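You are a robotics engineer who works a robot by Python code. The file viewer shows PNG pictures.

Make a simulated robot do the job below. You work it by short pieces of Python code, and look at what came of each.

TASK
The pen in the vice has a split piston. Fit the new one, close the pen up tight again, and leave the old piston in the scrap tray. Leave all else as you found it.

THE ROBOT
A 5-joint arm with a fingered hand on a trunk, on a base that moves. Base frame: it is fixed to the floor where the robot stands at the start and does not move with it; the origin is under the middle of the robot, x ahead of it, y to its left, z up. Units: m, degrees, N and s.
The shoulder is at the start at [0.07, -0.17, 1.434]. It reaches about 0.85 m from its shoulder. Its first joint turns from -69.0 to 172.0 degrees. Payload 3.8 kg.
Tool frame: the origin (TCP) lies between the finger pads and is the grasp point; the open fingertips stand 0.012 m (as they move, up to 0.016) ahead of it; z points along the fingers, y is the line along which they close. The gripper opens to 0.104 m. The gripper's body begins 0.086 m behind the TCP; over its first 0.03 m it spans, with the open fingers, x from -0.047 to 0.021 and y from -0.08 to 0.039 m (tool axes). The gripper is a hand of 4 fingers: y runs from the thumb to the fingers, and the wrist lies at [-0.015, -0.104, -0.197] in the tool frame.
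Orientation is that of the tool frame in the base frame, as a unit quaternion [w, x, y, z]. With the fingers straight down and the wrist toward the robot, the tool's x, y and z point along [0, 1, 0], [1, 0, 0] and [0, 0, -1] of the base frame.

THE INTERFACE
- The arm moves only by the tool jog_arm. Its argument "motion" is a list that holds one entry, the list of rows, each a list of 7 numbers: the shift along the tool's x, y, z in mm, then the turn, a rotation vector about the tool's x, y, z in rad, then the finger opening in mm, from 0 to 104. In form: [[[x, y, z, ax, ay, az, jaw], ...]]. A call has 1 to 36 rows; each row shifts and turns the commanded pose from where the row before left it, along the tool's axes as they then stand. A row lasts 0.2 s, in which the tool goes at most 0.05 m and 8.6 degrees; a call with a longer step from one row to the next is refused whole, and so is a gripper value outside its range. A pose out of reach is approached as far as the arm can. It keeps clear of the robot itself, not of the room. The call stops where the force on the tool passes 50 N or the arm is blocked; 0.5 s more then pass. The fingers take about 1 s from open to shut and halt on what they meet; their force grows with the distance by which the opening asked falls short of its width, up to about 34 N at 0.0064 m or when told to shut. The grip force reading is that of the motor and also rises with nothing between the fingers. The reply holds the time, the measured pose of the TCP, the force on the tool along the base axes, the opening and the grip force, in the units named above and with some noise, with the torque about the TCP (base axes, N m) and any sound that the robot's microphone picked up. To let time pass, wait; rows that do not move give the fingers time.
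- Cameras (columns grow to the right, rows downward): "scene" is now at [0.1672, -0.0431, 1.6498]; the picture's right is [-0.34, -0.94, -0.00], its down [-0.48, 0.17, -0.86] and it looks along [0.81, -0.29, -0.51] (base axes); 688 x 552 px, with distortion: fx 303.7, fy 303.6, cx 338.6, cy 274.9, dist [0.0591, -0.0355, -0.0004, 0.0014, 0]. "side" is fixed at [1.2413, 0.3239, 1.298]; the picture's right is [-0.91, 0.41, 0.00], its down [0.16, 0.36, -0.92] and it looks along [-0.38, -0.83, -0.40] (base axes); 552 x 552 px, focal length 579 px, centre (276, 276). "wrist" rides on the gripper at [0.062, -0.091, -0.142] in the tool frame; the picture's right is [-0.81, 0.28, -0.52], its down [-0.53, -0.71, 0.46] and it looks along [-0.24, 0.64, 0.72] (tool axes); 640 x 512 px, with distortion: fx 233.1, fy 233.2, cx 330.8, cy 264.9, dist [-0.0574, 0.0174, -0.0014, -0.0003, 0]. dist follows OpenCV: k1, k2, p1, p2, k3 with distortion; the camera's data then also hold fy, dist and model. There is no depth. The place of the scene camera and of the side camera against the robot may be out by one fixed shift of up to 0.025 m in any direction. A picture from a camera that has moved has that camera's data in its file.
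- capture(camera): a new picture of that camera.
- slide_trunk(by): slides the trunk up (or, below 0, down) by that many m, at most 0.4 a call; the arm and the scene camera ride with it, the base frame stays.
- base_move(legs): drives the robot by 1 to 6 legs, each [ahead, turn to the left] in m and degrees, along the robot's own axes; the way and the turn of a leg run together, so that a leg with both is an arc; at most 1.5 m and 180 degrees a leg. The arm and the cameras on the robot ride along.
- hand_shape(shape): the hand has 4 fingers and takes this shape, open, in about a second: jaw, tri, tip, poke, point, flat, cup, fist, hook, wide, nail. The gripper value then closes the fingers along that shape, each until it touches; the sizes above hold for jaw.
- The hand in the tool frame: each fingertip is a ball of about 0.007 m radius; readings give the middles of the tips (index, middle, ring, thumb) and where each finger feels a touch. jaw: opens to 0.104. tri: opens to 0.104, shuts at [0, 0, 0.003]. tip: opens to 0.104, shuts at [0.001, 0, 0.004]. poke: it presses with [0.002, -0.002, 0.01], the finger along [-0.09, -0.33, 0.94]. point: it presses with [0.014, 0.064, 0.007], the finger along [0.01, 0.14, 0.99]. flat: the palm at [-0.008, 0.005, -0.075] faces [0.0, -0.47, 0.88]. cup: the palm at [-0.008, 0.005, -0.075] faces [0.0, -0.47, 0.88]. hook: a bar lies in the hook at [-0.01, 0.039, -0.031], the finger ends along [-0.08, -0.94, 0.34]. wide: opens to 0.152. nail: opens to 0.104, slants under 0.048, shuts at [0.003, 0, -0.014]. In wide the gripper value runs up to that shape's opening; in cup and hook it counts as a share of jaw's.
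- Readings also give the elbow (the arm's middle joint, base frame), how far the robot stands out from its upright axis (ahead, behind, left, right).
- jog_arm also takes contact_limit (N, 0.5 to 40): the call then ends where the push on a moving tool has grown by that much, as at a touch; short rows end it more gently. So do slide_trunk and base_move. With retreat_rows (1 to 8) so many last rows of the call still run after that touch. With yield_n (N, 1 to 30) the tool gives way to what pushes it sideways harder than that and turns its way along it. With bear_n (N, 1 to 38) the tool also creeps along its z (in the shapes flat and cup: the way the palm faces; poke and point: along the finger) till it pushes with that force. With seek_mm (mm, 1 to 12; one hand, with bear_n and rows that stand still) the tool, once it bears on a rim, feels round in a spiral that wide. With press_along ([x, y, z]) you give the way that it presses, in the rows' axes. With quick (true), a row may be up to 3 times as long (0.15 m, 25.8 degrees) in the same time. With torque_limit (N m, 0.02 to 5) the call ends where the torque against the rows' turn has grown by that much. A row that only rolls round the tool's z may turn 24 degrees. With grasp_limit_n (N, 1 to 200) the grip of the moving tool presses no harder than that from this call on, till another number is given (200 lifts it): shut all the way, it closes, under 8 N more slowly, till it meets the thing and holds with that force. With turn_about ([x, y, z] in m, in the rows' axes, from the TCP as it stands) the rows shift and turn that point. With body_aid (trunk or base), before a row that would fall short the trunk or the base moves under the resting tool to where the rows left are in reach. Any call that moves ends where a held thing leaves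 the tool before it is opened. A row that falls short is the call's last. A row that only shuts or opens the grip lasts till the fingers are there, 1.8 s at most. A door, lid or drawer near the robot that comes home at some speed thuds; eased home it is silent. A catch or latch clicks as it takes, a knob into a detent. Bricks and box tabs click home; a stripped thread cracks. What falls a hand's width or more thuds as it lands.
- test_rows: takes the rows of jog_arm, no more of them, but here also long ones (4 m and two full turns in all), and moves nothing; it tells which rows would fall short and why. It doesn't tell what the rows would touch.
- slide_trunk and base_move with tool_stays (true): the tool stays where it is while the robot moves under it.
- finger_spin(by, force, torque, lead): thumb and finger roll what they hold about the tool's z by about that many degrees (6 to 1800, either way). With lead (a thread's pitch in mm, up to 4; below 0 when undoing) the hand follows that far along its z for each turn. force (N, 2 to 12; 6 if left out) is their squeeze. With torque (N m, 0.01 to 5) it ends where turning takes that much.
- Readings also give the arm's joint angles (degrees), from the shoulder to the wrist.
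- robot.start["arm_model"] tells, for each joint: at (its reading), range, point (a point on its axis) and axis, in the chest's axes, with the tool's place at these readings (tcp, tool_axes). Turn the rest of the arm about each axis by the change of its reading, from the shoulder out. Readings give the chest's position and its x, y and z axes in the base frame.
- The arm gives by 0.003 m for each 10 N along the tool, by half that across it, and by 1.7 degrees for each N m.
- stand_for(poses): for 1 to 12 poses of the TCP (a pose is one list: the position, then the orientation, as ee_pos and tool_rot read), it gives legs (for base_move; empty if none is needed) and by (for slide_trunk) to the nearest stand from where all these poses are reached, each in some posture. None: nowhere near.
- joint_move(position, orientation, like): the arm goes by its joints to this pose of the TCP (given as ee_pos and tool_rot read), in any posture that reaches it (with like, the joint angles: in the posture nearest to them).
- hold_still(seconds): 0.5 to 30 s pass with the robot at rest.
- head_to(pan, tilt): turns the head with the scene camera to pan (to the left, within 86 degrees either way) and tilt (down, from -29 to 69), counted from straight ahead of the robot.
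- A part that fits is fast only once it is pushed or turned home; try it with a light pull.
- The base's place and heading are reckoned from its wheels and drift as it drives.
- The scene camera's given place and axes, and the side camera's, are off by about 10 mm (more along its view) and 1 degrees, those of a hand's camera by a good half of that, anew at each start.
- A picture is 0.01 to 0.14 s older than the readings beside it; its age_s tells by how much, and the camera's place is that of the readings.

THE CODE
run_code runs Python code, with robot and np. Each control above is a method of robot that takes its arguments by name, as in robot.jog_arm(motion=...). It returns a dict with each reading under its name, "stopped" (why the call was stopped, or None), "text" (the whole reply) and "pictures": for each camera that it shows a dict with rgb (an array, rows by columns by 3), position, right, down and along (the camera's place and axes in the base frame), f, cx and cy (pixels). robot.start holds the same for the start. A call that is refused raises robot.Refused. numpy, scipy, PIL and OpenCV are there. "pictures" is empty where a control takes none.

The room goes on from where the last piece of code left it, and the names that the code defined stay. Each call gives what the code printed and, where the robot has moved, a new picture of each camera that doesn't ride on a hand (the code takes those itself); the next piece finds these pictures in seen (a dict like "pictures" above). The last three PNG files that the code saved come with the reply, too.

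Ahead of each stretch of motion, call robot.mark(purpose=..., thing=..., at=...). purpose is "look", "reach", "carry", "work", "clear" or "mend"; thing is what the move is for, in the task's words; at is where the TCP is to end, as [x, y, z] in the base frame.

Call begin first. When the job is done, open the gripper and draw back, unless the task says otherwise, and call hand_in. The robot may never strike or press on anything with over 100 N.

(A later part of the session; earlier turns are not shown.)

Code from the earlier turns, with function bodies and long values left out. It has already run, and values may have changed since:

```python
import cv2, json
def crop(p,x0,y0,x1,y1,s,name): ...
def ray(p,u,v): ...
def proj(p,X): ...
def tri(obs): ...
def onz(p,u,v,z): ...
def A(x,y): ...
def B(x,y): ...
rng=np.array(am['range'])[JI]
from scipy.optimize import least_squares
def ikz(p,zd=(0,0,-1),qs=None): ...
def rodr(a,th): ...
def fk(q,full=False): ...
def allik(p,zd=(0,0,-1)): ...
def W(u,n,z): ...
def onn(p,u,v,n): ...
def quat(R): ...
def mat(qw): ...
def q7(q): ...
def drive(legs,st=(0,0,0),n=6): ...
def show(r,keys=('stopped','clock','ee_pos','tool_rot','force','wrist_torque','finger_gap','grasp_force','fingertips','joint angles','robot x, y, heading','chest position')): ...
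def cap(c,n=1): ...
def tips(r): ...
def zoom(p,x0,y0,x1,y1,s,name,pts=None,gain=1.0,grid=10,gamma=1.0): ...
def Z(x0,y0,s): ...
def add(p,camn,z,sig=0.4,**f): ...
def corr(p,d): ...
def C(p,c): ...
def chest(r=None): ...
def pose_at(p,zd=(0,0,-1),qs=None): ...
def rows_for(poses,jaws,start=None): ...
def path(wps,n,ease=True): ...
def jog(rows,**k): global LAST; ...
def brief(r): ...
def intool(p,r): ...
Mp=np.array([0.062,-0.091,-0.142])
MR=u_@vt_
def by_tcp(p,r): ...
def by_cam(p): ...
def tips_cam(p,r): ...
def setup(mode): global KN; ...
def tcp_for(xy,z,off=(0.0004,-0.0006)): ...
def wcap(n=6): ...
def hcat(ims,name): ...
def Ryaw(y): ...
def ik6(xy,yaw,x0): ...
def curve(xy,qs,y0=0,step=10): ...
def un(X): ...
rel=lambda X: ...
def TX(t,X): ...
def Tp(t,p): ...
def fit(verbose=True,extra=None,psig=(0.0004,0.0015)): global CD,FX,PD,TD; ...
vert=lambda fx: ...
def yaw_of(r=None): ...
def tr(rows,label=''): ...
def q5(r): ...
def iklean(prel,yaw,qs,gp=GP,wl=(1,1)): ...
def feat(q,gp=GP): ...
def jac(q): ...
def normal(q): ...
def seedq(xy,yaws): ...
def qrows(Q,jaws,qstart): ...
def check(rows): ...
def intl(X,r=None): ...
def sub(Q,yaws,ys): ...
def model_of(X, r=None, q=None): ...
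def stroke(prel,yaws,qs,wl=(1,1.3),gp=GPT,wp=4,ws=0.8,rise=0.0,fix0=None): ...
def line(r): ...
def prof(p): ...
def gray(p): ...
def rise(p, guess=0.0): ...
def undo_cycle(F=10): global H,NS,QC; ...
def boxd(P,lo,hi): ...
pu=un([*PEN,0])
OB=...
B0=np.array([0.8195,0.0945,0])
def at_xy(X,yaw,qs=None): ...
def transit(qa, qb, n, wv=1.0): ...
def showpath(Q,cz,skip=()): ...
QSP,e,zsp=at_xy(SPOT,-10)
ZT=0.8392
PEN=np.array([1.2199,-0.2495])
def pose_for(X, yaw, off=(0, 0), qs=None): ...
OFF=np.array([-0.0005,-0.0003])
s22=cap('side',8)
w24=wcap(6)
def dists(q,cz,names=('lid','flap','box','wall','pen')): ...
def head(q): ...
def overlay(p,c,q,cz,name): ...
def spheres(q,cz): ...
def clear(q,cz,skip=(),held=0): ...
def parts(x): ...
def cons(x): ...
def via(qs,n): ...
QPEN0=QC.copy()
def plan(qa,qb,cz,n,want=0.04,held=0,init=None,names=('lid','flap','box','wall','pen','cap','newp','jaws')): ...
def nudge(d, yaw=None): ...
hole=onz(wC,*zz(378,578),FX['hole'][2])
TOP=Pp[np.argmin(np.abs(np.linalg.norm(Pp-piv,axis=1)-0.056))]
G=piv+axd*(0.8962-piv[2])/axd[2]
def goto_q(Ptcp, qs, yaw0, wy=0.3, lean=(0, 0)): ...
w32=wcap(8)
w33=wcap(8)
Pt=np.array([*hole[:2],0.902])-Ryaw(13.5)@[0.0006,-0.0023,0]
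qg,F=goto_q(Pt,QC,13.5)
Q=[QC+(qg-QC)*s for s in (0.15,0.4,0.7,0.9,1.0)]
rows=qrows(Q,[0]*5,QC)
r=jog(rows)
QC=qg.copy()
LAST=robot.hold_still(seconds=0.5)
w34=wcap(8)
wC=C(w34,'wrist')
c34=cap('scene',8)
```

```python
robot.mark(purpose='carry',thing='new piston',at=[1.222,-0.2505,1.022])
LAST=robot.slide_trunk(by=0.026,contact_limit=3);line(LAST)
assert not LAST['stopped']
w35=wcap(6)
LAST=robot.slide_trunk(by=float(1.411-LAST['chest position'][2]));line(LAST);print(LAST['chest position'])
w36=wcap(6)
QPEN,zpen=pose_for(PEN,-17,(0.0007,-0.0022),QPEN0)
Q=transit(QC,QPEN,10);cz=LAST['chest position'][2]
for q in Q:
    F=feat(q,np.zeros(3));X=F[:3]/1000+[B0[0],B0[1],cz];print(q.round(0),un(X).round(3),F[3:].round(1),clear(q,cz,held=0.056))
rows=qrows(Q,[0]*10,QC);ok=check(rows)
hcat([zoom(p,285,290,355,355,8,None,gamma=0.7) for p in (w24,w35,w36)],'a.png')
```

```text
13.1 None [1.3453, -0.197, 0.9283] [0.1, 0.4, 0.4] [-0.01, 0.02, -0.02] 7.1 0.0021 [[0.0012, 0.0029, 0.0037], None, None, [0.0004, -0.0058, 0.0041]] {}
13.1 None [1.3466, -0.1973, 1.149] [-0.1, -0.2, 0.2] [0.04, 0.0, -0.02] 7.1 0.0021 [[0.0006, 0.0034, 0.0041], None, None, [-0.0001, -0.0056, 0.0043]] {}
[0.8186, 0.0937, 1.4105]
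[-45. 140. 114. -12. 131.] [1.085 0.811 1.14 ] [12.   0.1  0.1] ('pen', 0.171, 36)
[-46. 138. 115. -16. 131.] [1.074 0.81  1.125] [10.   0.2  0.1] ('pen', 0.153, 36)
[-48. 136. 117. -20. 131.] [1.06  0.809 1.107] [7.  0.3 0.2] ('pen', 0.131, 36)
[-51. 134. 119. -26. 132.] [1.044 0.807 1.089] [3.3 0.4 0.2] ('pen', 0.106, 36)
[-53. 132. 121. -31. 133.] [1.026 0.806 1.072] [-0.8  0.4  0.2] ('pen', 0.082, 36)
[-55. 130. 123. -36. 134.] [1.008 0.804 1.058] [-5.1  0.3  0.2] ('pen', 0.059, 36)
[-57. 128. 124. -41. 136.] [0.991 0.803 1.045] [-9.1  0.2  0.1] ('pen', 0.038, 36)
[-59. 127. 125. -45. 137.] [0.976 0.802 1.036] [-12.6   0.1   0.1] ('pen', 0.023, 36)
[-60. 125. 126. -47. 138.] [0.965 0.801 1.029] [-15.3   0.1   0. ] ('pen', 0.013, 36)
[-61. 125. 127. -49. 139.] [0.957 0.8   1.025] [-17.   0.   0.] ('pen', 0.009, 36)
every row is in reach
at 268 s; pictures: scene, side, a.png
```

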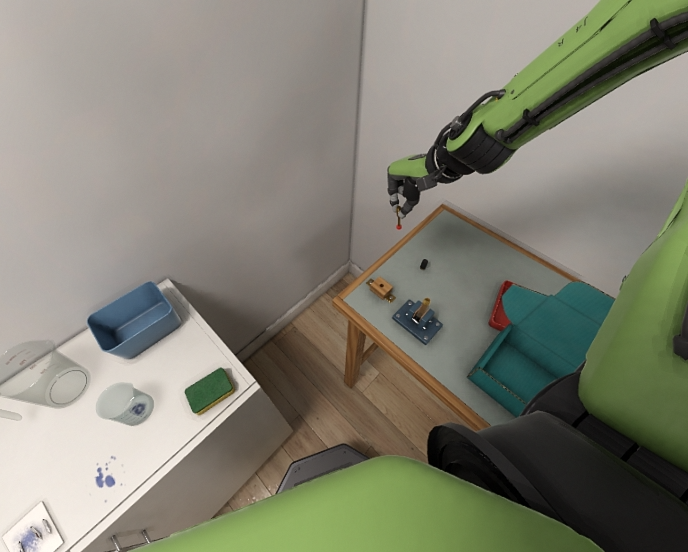

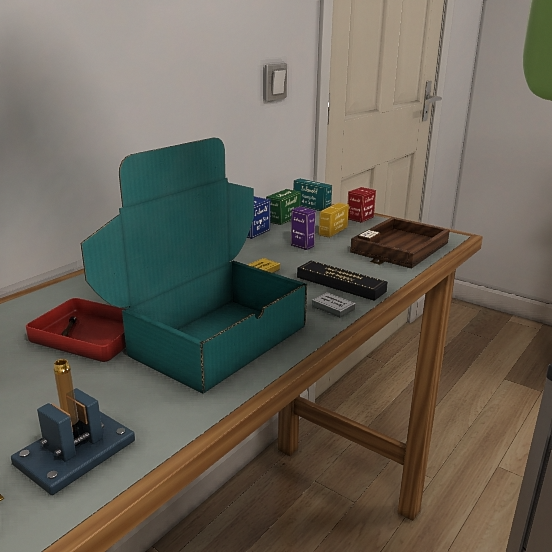

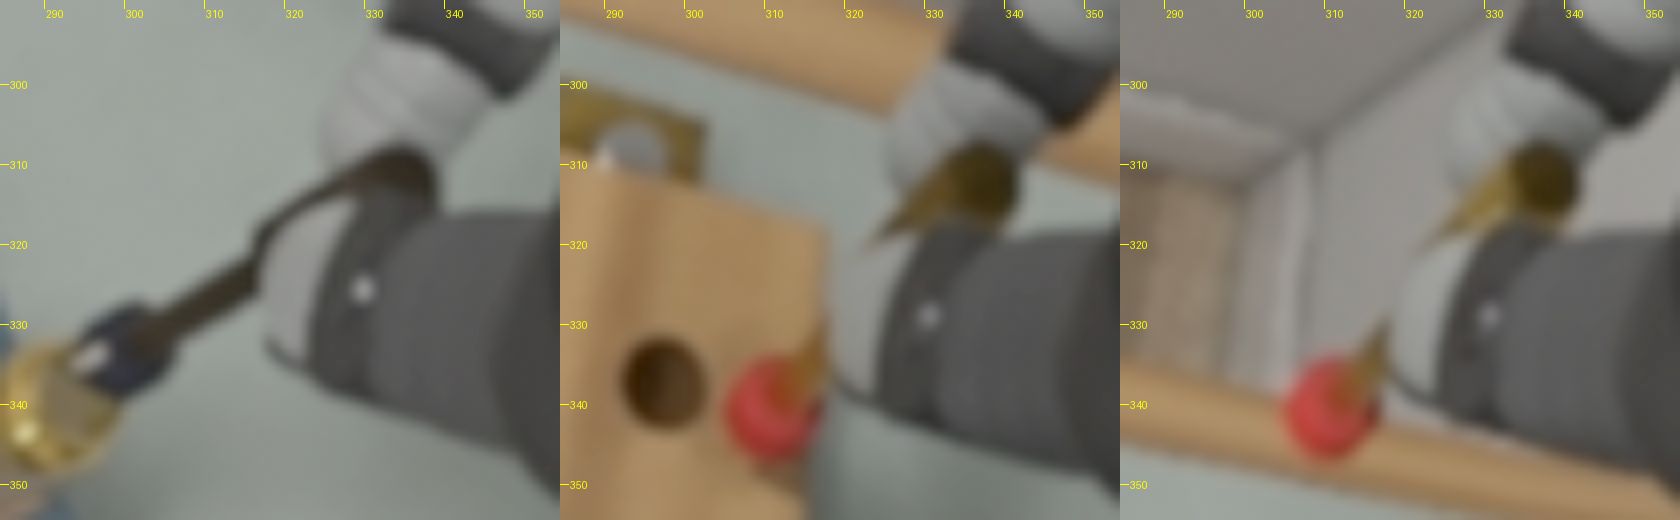

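```python
def toolcam():
    p=dict(w36);p['position']=Mp.copy();p['right'],p['down'],p['along']=MR.T;return corr(p,CD['wrist'])
tc=toolcam()
def axis_in_tool(top_px,head_px,grip=np.array([0.0003,-0.0013,0.004]),L=0.056):
    o,d1=ray(tc,*top_px);o,d2=ray(tc,*head_px)
    def f(x):
        T=o+x[0]*d1;Hh=o+x[1]*d2;a=(Hh-T)/np.linalg.norm(Hh-T);g=grip-T;e=g-(g@a)*a
        return np.r_[e*1000,(np.linalg.norm(Hh-T)-L)*3000]
    s=least_squares(f,[0.175,0.22],x_scale=0.001);T=o+s.x[0]*d1;Hh=o+s.x[1]*d2
    return T,Hh,s.fun
print('old',axis_in_tool((334.5,312.5),(300.5,333.5),np.array([0.0015,-0.0005,0.0036])))
Tt,Ht,e=axis_in_tool((337.3,312.0),(311.0,340.5));At=(Ht-Tt)/np.linalg.norm(Ht-Tt);print(Tt,Ht,e,At,np.degrees(np.arccos(At[2])))
def hang(Ht,At,xy,yaw,qs,off=None):
    # joints that hold the axis At upright with the point Ht over xy
    def f(q):
        P,R=fk(q);a=R@At;h=P+R@Ht
        return np.r_[(h[:2]-(np.array(xy)-B0[:2]-(OFF if off is None else off)))*1e4,np.degrees(a[:2])*5,(np.degrees(np.arctan2(R[1,1],R[0,1]))-yaw)]
    s=least_squares(f,qs,bounds=(rng[:,0]+1,rng[:,1]-1));P,R=fk(s.x);return s.x,(P+R@Ht)[2],np.abs(s.fun).max()
for yaw in (-25,-17,-10,0,10,20,30,40):
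    q,z,e=hang(Ht,At,PEN,yaw,QPEN if yaw<5 else np.array([-50,110,115,-10,90.]));print(yaw,q.round(1),round(z,4),round(e,3),normal(q).round(2),clear(q,0.922-z,('pen',)))
```

```text
old (array([ 0.002 ,  0.0002, -0.0022]), array([ 0.0027, -0.0026,  0.0537]), array([-0.6165, -0.4258, -0.0141, -0.    ]))
[ 0.0017 -0.0005 -0.0058] [-0.0075 -0.0057  0.0491] [0.2522 0.1047 0.0521 0.    ] [-0.1644 -0.0924  0.982 ] 10.872686648048834
-25 [-50.2 104.9 131.8 -51.5 129.2] -0.4032 0.0 [-0.42 -0.69  1.    0.92  0.68 -3.8 ] ('jaws', 0.064, 13)
-17 [-47.5  97.8 128.3 -42.4 116. ] -0.4135 0.0 [-0.74 -0.77  1.    1.44  2.   -1.64] ('jaws', 0.064, 13)
-10 [-46.7  94.8 124.9 -34.1 107.9] -0.4229 0.0 [-0.86 -0.73  1.    1.18  1.92 -0.41] ('jaws', 0.064, 13)
0 [-46.8  94.1 120.1 -22.5  99.9] -0.4316 0.0 [-0.9  -0.6   1.    0.53  1.09  0.32] ('jaws', 0.064, 13)
10 [-47.3  95.8 115.5 -11.2  94.2] -0.4338 0.0 [-0.91 -0.48  1.   -0.08  0.12  0.4 ] ('lid', 0.062, 2)
20 [-47.9  98.7 111.3  -0.4  89.5] -0.4303 0.0 [-0.93 -0.38  1.   -0.6  -0.79  0.18] ('lid', 0.045, 2)
30 [-48.4 102.3 107.4  10.   85.3] -0.4222 0.0 [-0.97 -0.3   1.   -1.02 -1.63 -0.23] ('lid', 0.033, 2)
40 [-48.8 106.4 103.7  20.   81.3] -0.4103 0.0 [-1.05 -0.24  1.   -1.36 -2.4  -0.79] ('lid', 0.031, 2)
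at 268 s; pictures: none, as the robot has not moved
```

```python
QI,zi,e=hang(Ht,At,PEN,-27,QPEN);print(QI,zi,e)
Q=transit(QC,QI,11);cz=LAST['chest position'][2]
for q in Q:
    F=feat(q,np.zeros(3));X=F[:3]/1000+[B0[0],B0[1],cz];print(q.round(0),un(X).round(3),F[3:].round(1),clear(q,cz,held=0.056))
rows=qrows(Q,[0]*11,QC);assert check(rows)
r=jog(rows);line(r);print(r['joint angles']);assert not r['stopped'] and np.abs(q5(r)-QI).max()<3
QC=QI.copy()
def headpos(r=None):
    r=r or LAST;return np.array(r['ee_pos'])+mat(r['tool_rot'])@Ht
print(headpos(),mat(r['tool_rot'])@At)
LAST=robot.slide_trunk(by=float(0.976-headpos()[2]));line(LAST)
LAST=robot.hold_still(seconds=0.5);line(LAST);print(headpos(),mat(LAST['tool_rot'])@At,LAST['joint angles'])
r37=LAST;w37=wcap(8);s37=cap('side',8)
def both(w,s,r,extra=()):
    R=mat(r['tool_rot']);P=np.array(r['ee_pos']);pts_=np.r_[[P+R@Tt,P+R@Ht],[[*PEN,0.959]],np.reshape(extra,(-1,3))]
    zoom(w,275,295,350,370,13,'a.png',pts=proj(C(w,'wrist'),pts_),gamma=0.7)
    zoom(s,30,285,90,385,12,'b.png',pts=proj(C(s,'side'),pts_),gamma=0.7)
both(w37,s37,r37)
```

```text
[-51.3128 107.3738 132.3985 -53.7243 133.3216] -0.4017716557597175 2.7755575615628914e-12
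[-44. 140. 114. -12. 131.] [1.085 0.811 1.143] [11.9  0.5  0.4] ('pen', 0.174, 36)
[-45. 137. 115. -15. 131.] [1.076 0.81  1.132] [9.6 1.3 0.9] ('pen', 0.16, 36)
[-46. 134. 117. -19. 131.] [1.063 0.809 1.12 ] [6.4 2.3 1.6] ('pen', 0.143, 36)
[-47. 131. 120. -24. 131.] [1.049 0.807 1.106] [2.4 3.4 2.3] ('pen', 0.124, 36)
[-48. 127. 122. -29. 132.] [1.033 0.806 1.094] [-2.3  4.5  3. ] ('pen', 0.105, 36)
[-49. 123. 124. -35. 132.] [1.017 0.804 1.083] [-7.3  5.6  3.6] ('pen', 0.088, 36)
[-50. 119. 127. -40. 132.] [1.001 0.803 1.075] [-12.4   6.7   4.2] ('pen', 0.072, 36)
[-51. 115. 129. -45. 133.] [0.986 0.802 1.068] [-17.2   7.6   4.6] ('pen', 0.059, 36)
[-51. 112. 130. -49. 133.] [0.973 0.801 1.064] [-21.5   8.4   5. ] ('pen', 0.051, 36)
[-51. 109. 132. -52. 133.] [0.963 0.8   1.061] [-24.8   9.    5.2] ('pen', 0.046, 36)
[-51. 107. 132. -54. 133.] [0.956 0.799 1.059] [-27.    9.4   5.3] ('pen', 0.044, 36)
every row is in reach
-26.9 None [1.2195, -0.2503, 1.0589] [0.7, -0.1, 0.1] [-0.01, 0.02, 0.0] 6.8 0.0042 [[0.001, 0.0025, 0.0036], None, None, [0.0001, -0.0055, 0.0028]] {}
[-51.1, 106.8, 0.0, 132.6, 0.0, -53.8, 132.5]
[ 1.219  -0.2493  1.0089] [ 0.0017 -0.0014 -1.    ]
-26.7 None [1.2204, -0.2501, 1.027] [0.0, -0.8, 0.2] [0.0, -0.03, 0.01] 6.8 0.0042 [[0.0007, 0.0036, 0.0045], None, None, [0.0001, -0.0061, 0.003]] {}
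-26.8 None [1.2203, -0.2505, 1.0267] [0.5, -0.6, -0.5] [0.04, -0.03, 0.01] 7.2 0.0038 [[0.0012, 0.0028, 0.0044], None, None, [-0.001, -0.0064, 0.0031]] {'mean force': [0.2, 0.06, -0.05]}
[ 1.2194 -0.2494  0.9767] [-0.0065  0.0004 -1.    ] [-51.7, 107.7, 0.0, 132.2, 0.0, -53.3, 133.5]
at 272 s; pictures: scene, side, a.png, b.png
```

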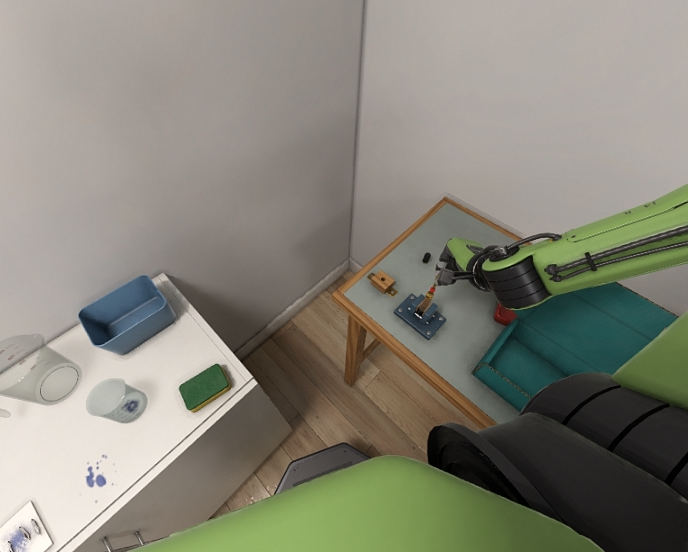

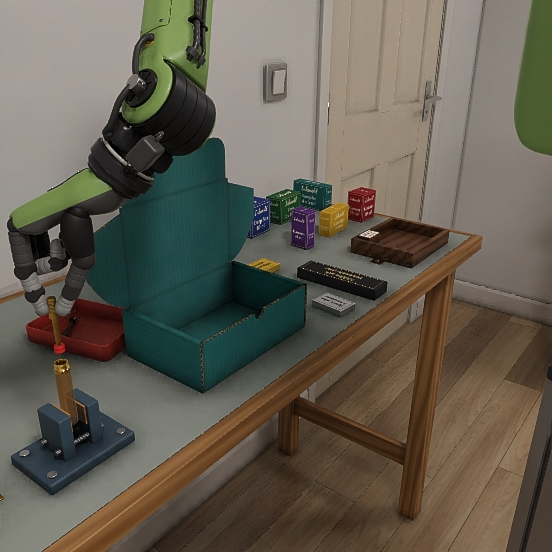

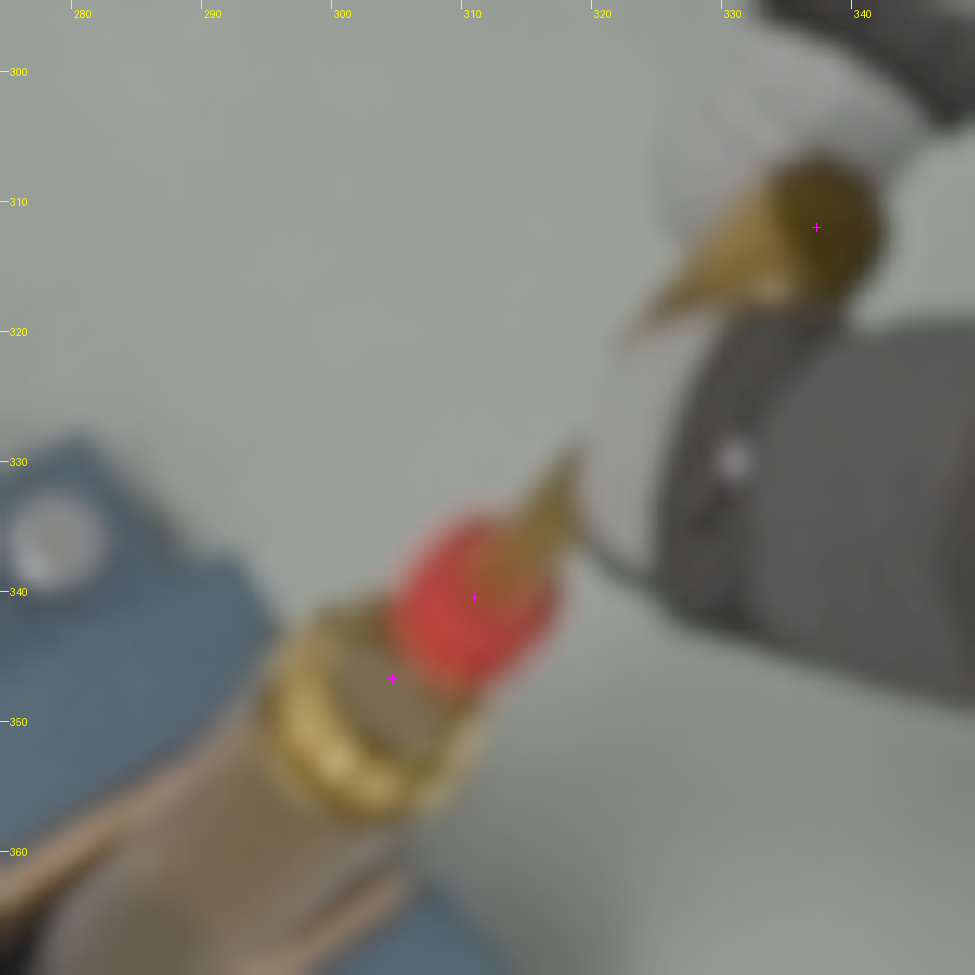

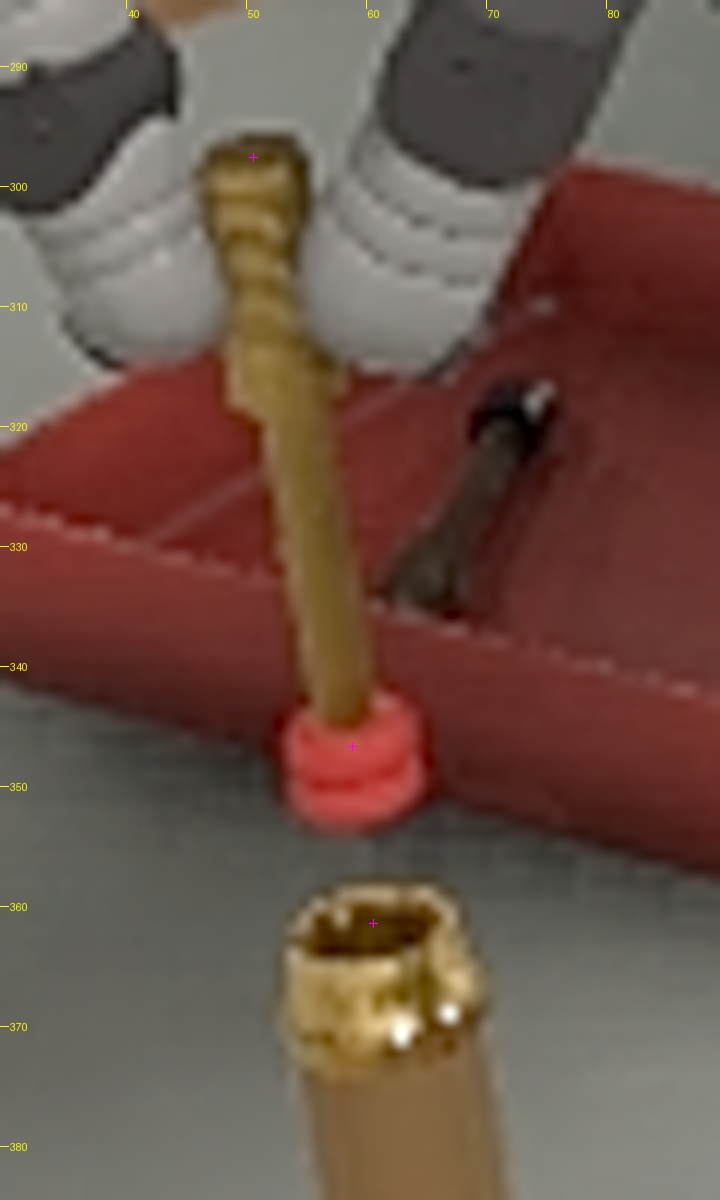

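```python
def redblob(p,x0,y0,x1,y1,thr=None):
    g=p['rgb'][y0:y1,x0:x1].astype(float);s=8
    g=cv2.resize(g,None,fx=s,fy=s,interpolation=cv2.INTER_CUBIC)
    return g
wC=C(w37,'wrist');sC=C(s37,'side');zw=Z(275,295,13);zs=Z(30,285,12)
Hd,e1_=tri([(wC,*zw(474,600)),(sC,*zs(355,760))]);Mo,e2_=tri([(wC,*zw(400,682)),(sC,*zs(372,926))]);Tp_,e3_=tri([(wC,*zw(825,232)),(sC,*zs(256,158))])
print(Hd,e1_,Mo,e2_,Tp_,e3_);print('head-mouth',(Hd-Mo)*1000,'top-mouth',(Tp_-Mo)*1000)
zoom(w37,290,328,322,360,30,'a.png',pts=[zw(474,600),zw(400,682)],gamma=0.7,grid=5)
zoom(s37,46,336,76,376,26,'b.png',pts=[zs(355,760),zs(372,926)],gamma=0.7,grid=5)
```

```text
[ 1.2195 -0.2499  0.9751] [0.0003, 0.0003] [ 1.22   -0.2505  0.9581] [0.0001, 0.0001] [ 1.2195 -0.2501  1.0323] [0.0001, 0.0001]
head-mouth [-0.4486  0.5554 16.9596] top-mouth [-0.4128  0.3646 74.1369]
at 272 s; pictures: a.png, b.png
```

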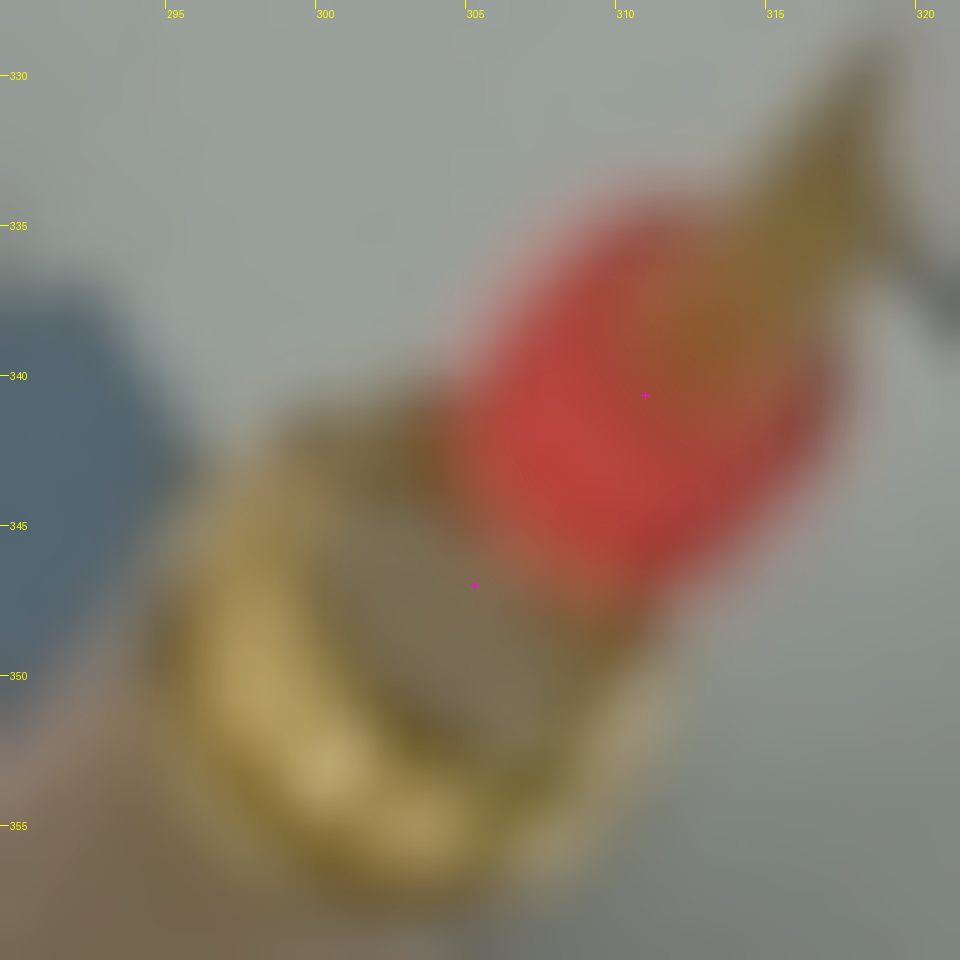

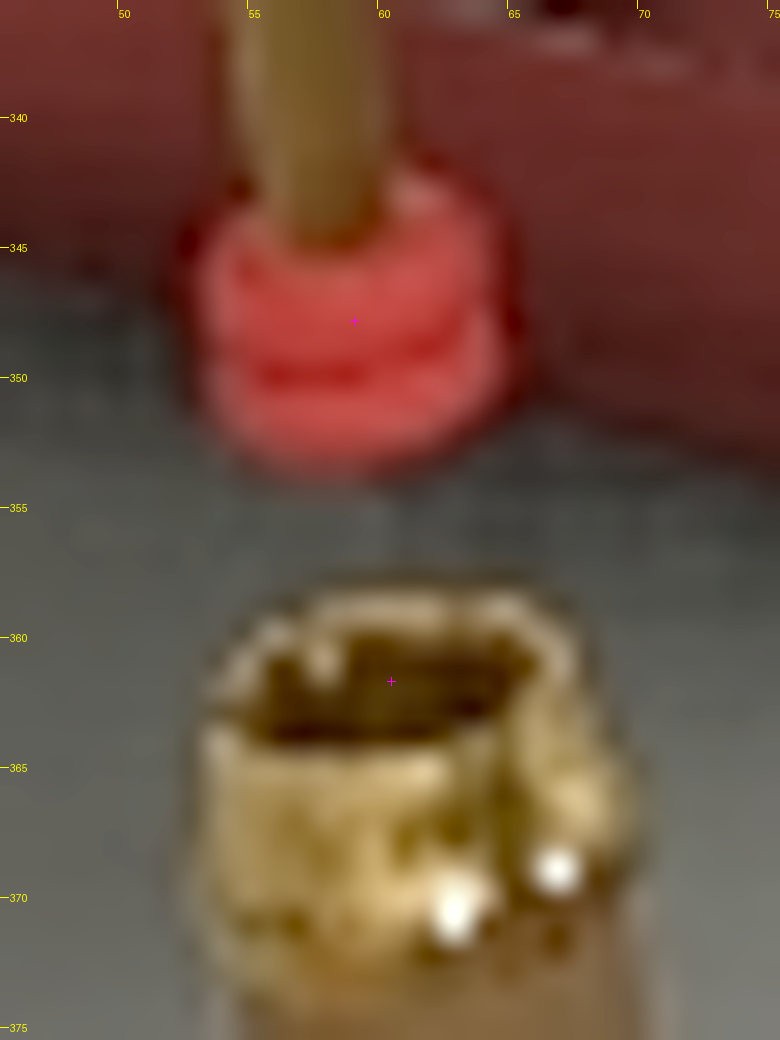

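```python
robot.mark(purpose='work',thing='new piston',at=[1.2203,-0.2505,0.972])
LAST=robot.slide_trunk(by=-0.023,contact_limit=2);line(LAST);print(headpos())
r38=LAST;w38=wcap(6);s38=cap('side',6);both(w38,s38,r38)
```

```text
-26.7 None [1.2202, -0.2508, 1.0047] [0.6, 0.1, -0.5] [0.01, 0.02, 0.01] 6.3 0.0037 [[0.001, 0.0028, 0.0043], None, None, [0.0004, -0.0062, 0.0023]] {}
[ 1.2193 -0.2496  0.9547]
at 274 s; pictures: scene, side, a.png, b.png
```

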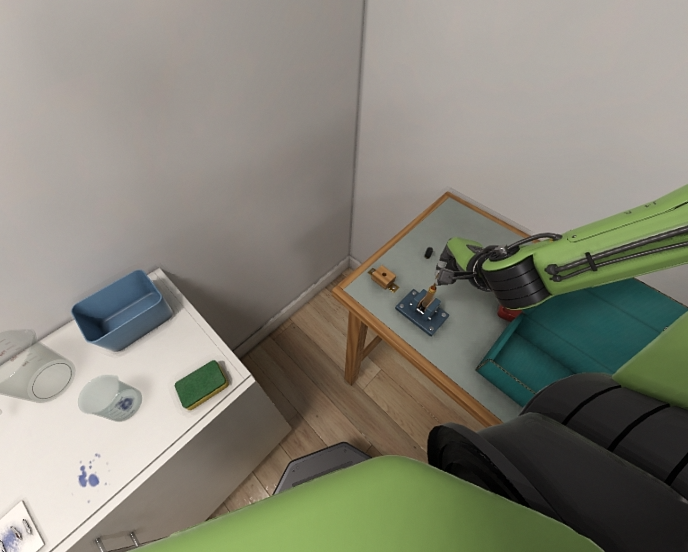

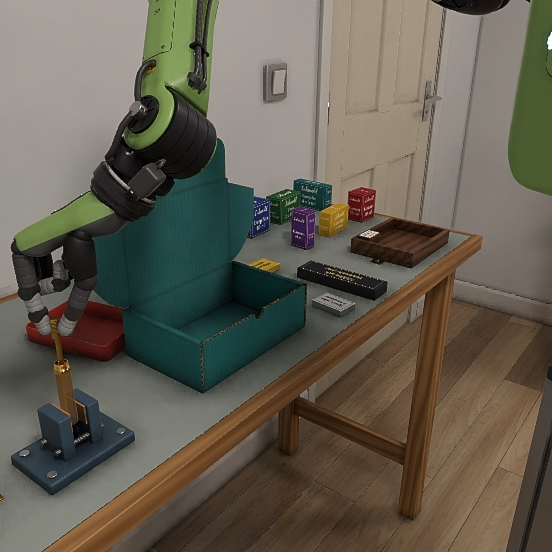

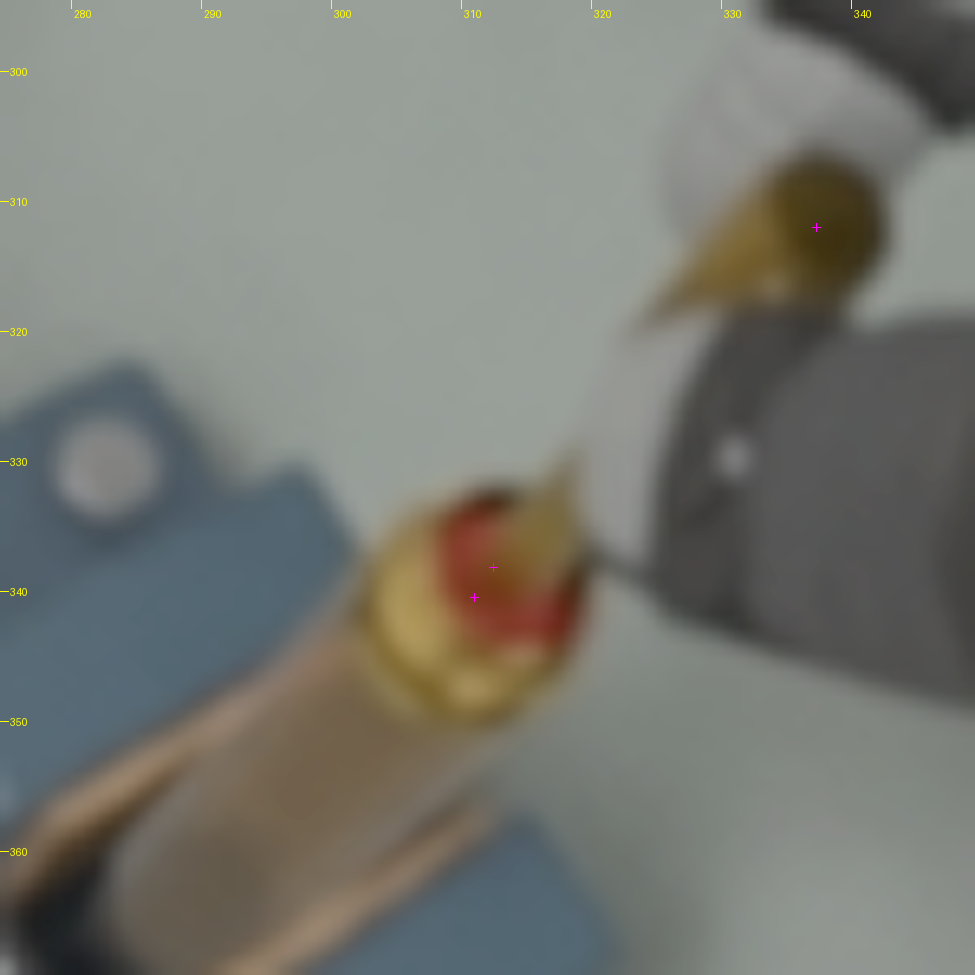

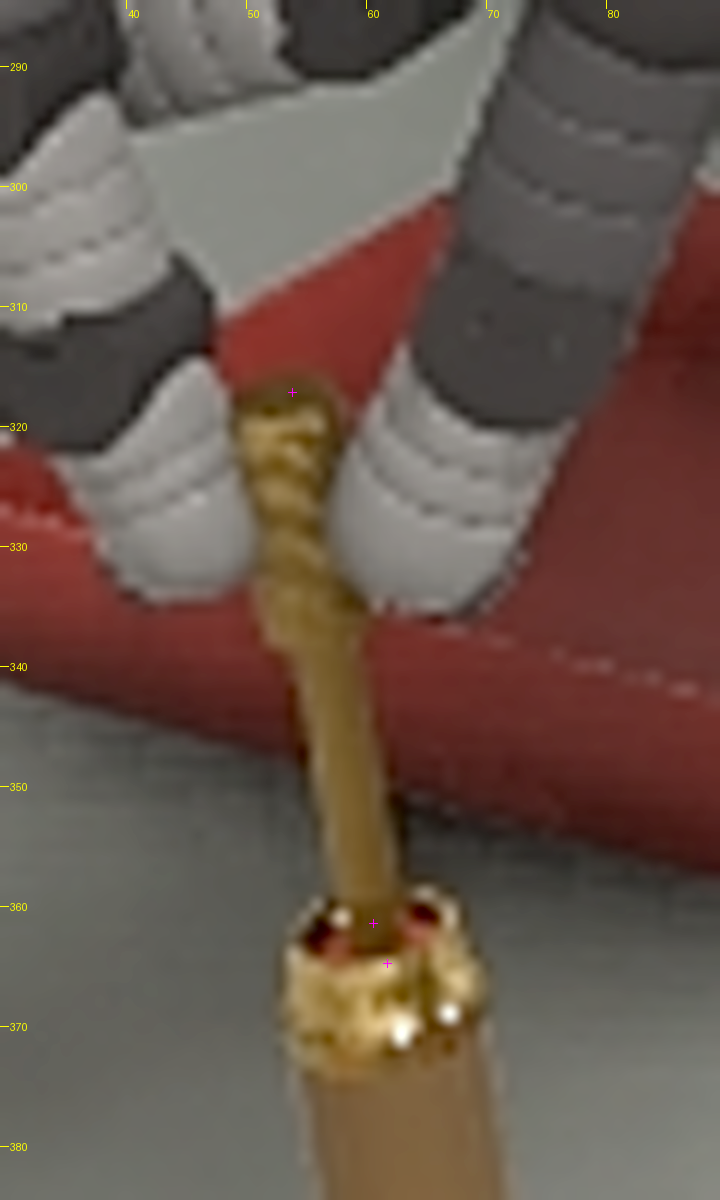

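```python
LAST=robot.slide_trunk(by=-0.035,contact_limit=3);line(LAST);print(headpos())
r39=LAST;w39=wcap(6);s39=cap('side',8)
hcat([zoom(s22,35,325,85,410,12,None,gamma=0.7),zoom(s39,35,325,85,410,12,None,gamma=0.7)],'b.png')
```

```text
-26.5 the force on the tool changed by as much as was asked; the commanded pose is now the measured one [1.2197, -0.2503, 0.9725] [-0.1, -0.3, 0.2] [0.02, 0.0, -0.01] 7.5 0.0037 [[0.0006, 0.0029, 0.004], None, None, [0.0001, -0.0058, 0.0028]] {'heard': 'snap'}
[ 1.2191 -0.2494  0.9225]
at 276 s; pictures: scene, side, b.png
```

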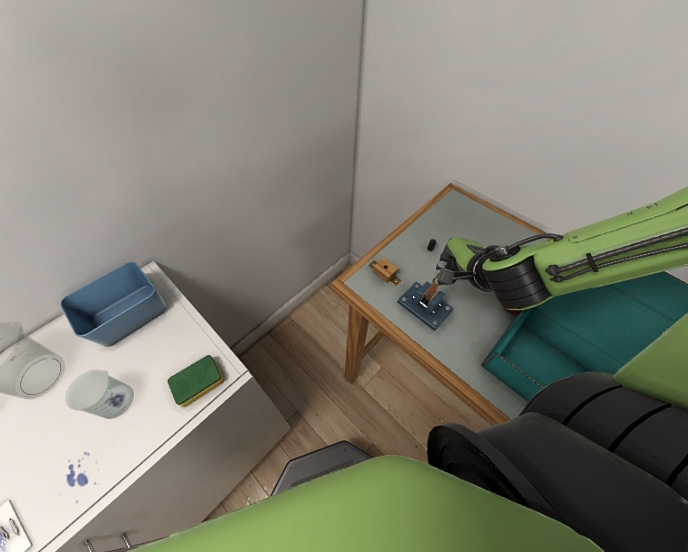

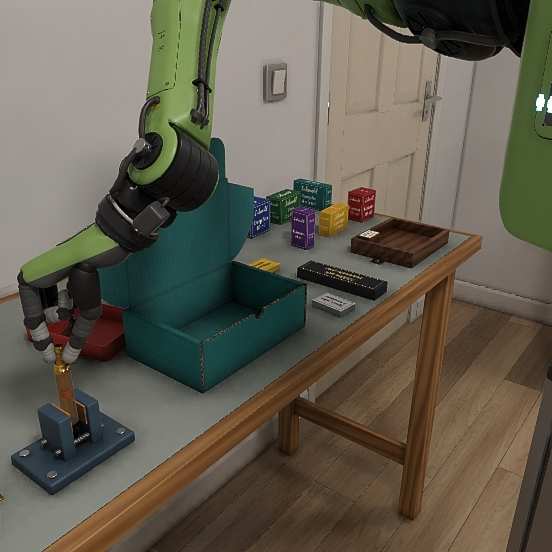

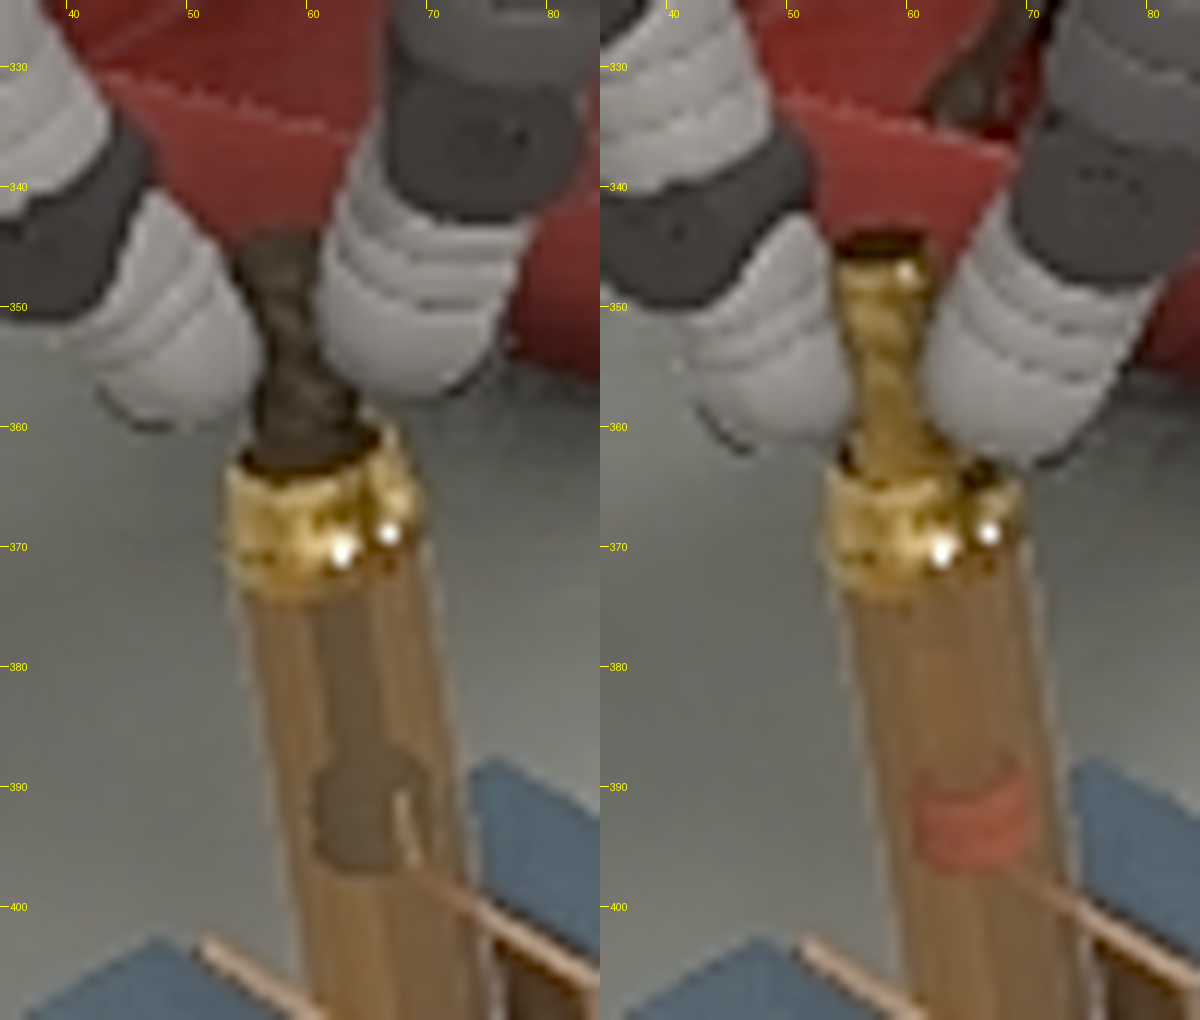

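```python
QC=q5(r39).astype(float)
LAST=robot.slide_trunk(by=0.0015,contact_limit=1.5);line(LAST)
LAST=robot.hold_still(seconds=0.5);line(LAST)
s40=cap('side',8)
def rp(p): 
    g=p['rgb'].astype(float);return (g[384:402,62:67,0]-g[384:402,62:67,1]).mean(1).round(0)
print(rp(s39));print(rp(s40))
```

```text
-26.7 the force on the tool changed by as much as was asked; the commanded pose is now the measured one [1.2206, -0.2505, 0.9719] [0.6, 1.2, -1.7] [0.0, -0.03, 0.0] 6.7 0.0037 [[0.0002, 0.0029, 0.0036], None, None, [0.0006, -0.0061, 0.0029]] {}
-26.7 None [1.2205, -0.2503, 0.9721] [0.9, 0.6, -0.6] [0.04, -0.01, -0.02] 7.2 0.0025 [[0.001, 0.0027, 0.0039], None, None, [-0.0002, -0.006, 0.003]] {'mean force': [0.4, 0.72, -1.04]}
[31. 31. 31. 31. 31. 33. 37. 46. 55. 58. 57. 57. 54. 45. 35. 29. 28. 28.]
[31. 31. 31. 31. 32. 34. 39. 48. 57. 61. 61. 60. 57. 48. 37. 30. 29. 29.]
at 278 s; pictures: scene, side
```

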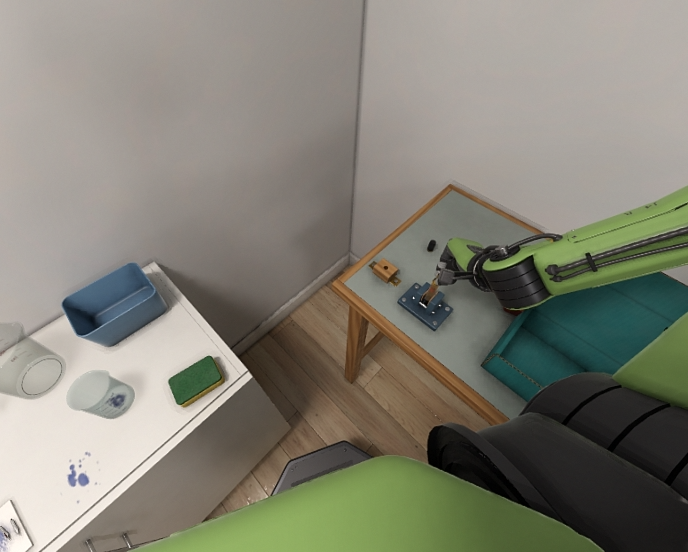

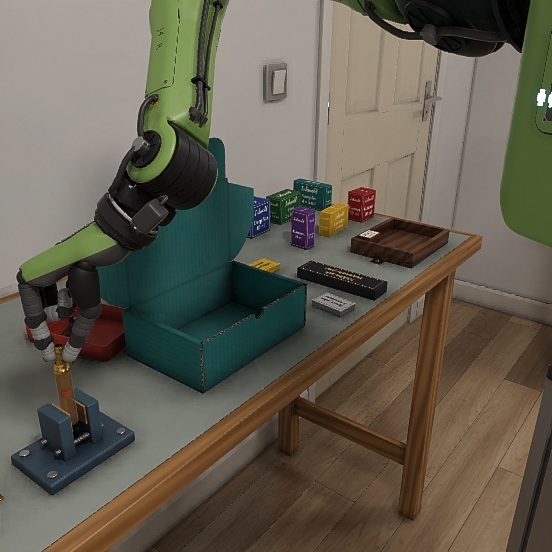

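```python
QC=q5(LAST).astype(float)
robot.mark(purpose='clear',thing='new piston',at=[1.2205,-0.2503,1.006])
r=jog([[0,0,0,0,0,0,24]]);line(r)
LAST=robot.slide_trunk(by=0.034);line(LAST);print(LAST['chest position'],LAST['joint angles'])
sNP=cap('side',6)
robot.mark(purpose='reach',thing="pen's end cap",at=[1.3777,-0.3505,0.859])
LAST=robot.hand_shape(shape='tri')
OB['pen']=((pu[0]-.009,pu[1]-.009,ZT),(pu[0]+.009,pu[1]+.009,0.98))
QC=q5(LAST).astype(float)
QCAP,zc_=pose_for([1.3777,-0.3505],-10,(0,0),QSP)
Q=transit(QC,QCAP,10);showpath(Q,LAST['chest position'][2])
rows=qrows(Q,np.linspace(95,38,10),QC);assert check(rows)
r=jog(rows);line(r);print(r['joint angles'],QCAP);assert not r['stopped'] and np.abs(q5(r)-QCAP).max()<3
QC=QCAP.copy()
LAST=robot.slide_trunk(by=float(0.888-r['ee_pos'][2]));line(LAST)
LAST=robot.hold_still(seconds=0.5);line(LAST);print(LAST['fingertips'])
r41=LAST;w41=wcap(6)
# where the cap stood in the hand when it was set down
CT=[onz(dict(tc),*px,z) for px,z in (((321.3,320.3),0.0185),((342.5,307.5),-0.0145))];print(CT)
wC=C(w41,'wrist')
zoom(w41,275,280,365,370,10,'a.png',pts=proj(wC,[[1.3777,-0.3505,z] for z in (ZT,ZT+0.033)]),gamma=0.7)
zoom(sNP,35,325,85,410,12,'b.png',gamma=0.7)
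```

```text
-26.7 None [1.2203, -0.2503, 0.9721] [-0.5, 0.5, -0.3] [0.0, 0.02, 0.01] 0.0 0.0239 None {'mean force': [0.1, 0.18, -0.19]}
-26.6 None [1.2207, -0.2519, 1.0052] [0.2, -0.3, 0.4] [-0.01, 0.0, -0.02] 0.0 0.0239 None {}
[0.8182, 0.0932, 1.3573] [-51.3, 107.1, 0.0, 132.3, 0.0, -53.5, 132.8]
[-52. 109. 130. -51. 133.] [ 1.229 -0.256  1.003] [0.961 0.808] [-25.6   8.9   5.1] ('pen', 0.029, 9)
[-52. 112. 127. -47. 134.] [ 1.242 -0.264  1.001] [0.969 0.821] [-23.7   8.2   4.9] ('pen', 0.027, 9)
[-53. 115. 122. -42. 135.] [ 1.259 -0.275  1.   ] [0.979 0.839] [-21.4   7.2   4.5] ('pen', 0.03, 9)
[-53. 118. 117. -36. 137.] [ 1.279 -0.287  1.001] [0.99  0.859] [-18.9   6.1   3.9] ('pen', 0.043, 9)
[-54. 122. 111. -29. 138.] [ 1.3   -0.3    1.003] [1.002 0.881] [-16.4   4.9   3.2] ('pen', 0.064, 9)
[-55. 125. 106. -23. 139.] [ 1.32  -0.314  1.007] [1.014 0.902] [-14.3   3.7   2.4] ('pen', 0.087, 9)
[-56. 128. 100. -18. 140.] [ 1.34  -0.326  1.012] [1.025 0.922] [-12.5   2.5   1.6] ('pen', 0.111, 9)
[-57. 131.  95. -13. 141.] [ 1.357 -0.337  1.018] [1.035 0.939] [-11.3   1.4   0.9] ('flap', 0.13, 3)
[-58. 133.  91.  -9. 141.] [ 1.37  -0.345  1.022] [1.043 0.953] [-10.4   0.6   0.3] ('flap', 0.141, 3)
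[-59. 134.  89.  -7. 142.] [ 1.378 -0.35   1.025] [1.048 0.962] [-10.  -0.   0.] ('flap', 0.148, 3)
every row is in reach
-10.1 None [1.379, -0.3496, 1.0266] [-0.1, -0.1, 0.4] [0.02, 0.0, -0.01] 1.1 0.0402 None {}
[-59.1, 133.8, 0.0, 88.6, 0.0, -6.8, 142.2] [-59.168  133.6905  88.5594  -6.8521 142.0129]
-10.2 None [1.3773, -0.3491, 0.8891] [-0.1, 0.0, -0.3] [0.02, 0.01, 0.0] 0.1 0.0379 None {}
-10.2 None [1.3765, -0.3496, 0.8893] [0.9, -0.3, -0.2] [-0.02, 0.02, -0.01] 0.0 0.0379 None {'mean force': [0.04, 0.3, -0.3]}
[[0.0095, 0.026, 0.0037], [-0.009, 0.0258, 0.0044], [-0.0251, -0.0074, -0.0553], [0.0003, -0.027, 0.0031]]
[array([0.0017, 0.0004, 0.0185]), array([ 0.0029, -0.0006, -0.0145])]
at 287 s; pictures: scene, side, a.png, b.png
```

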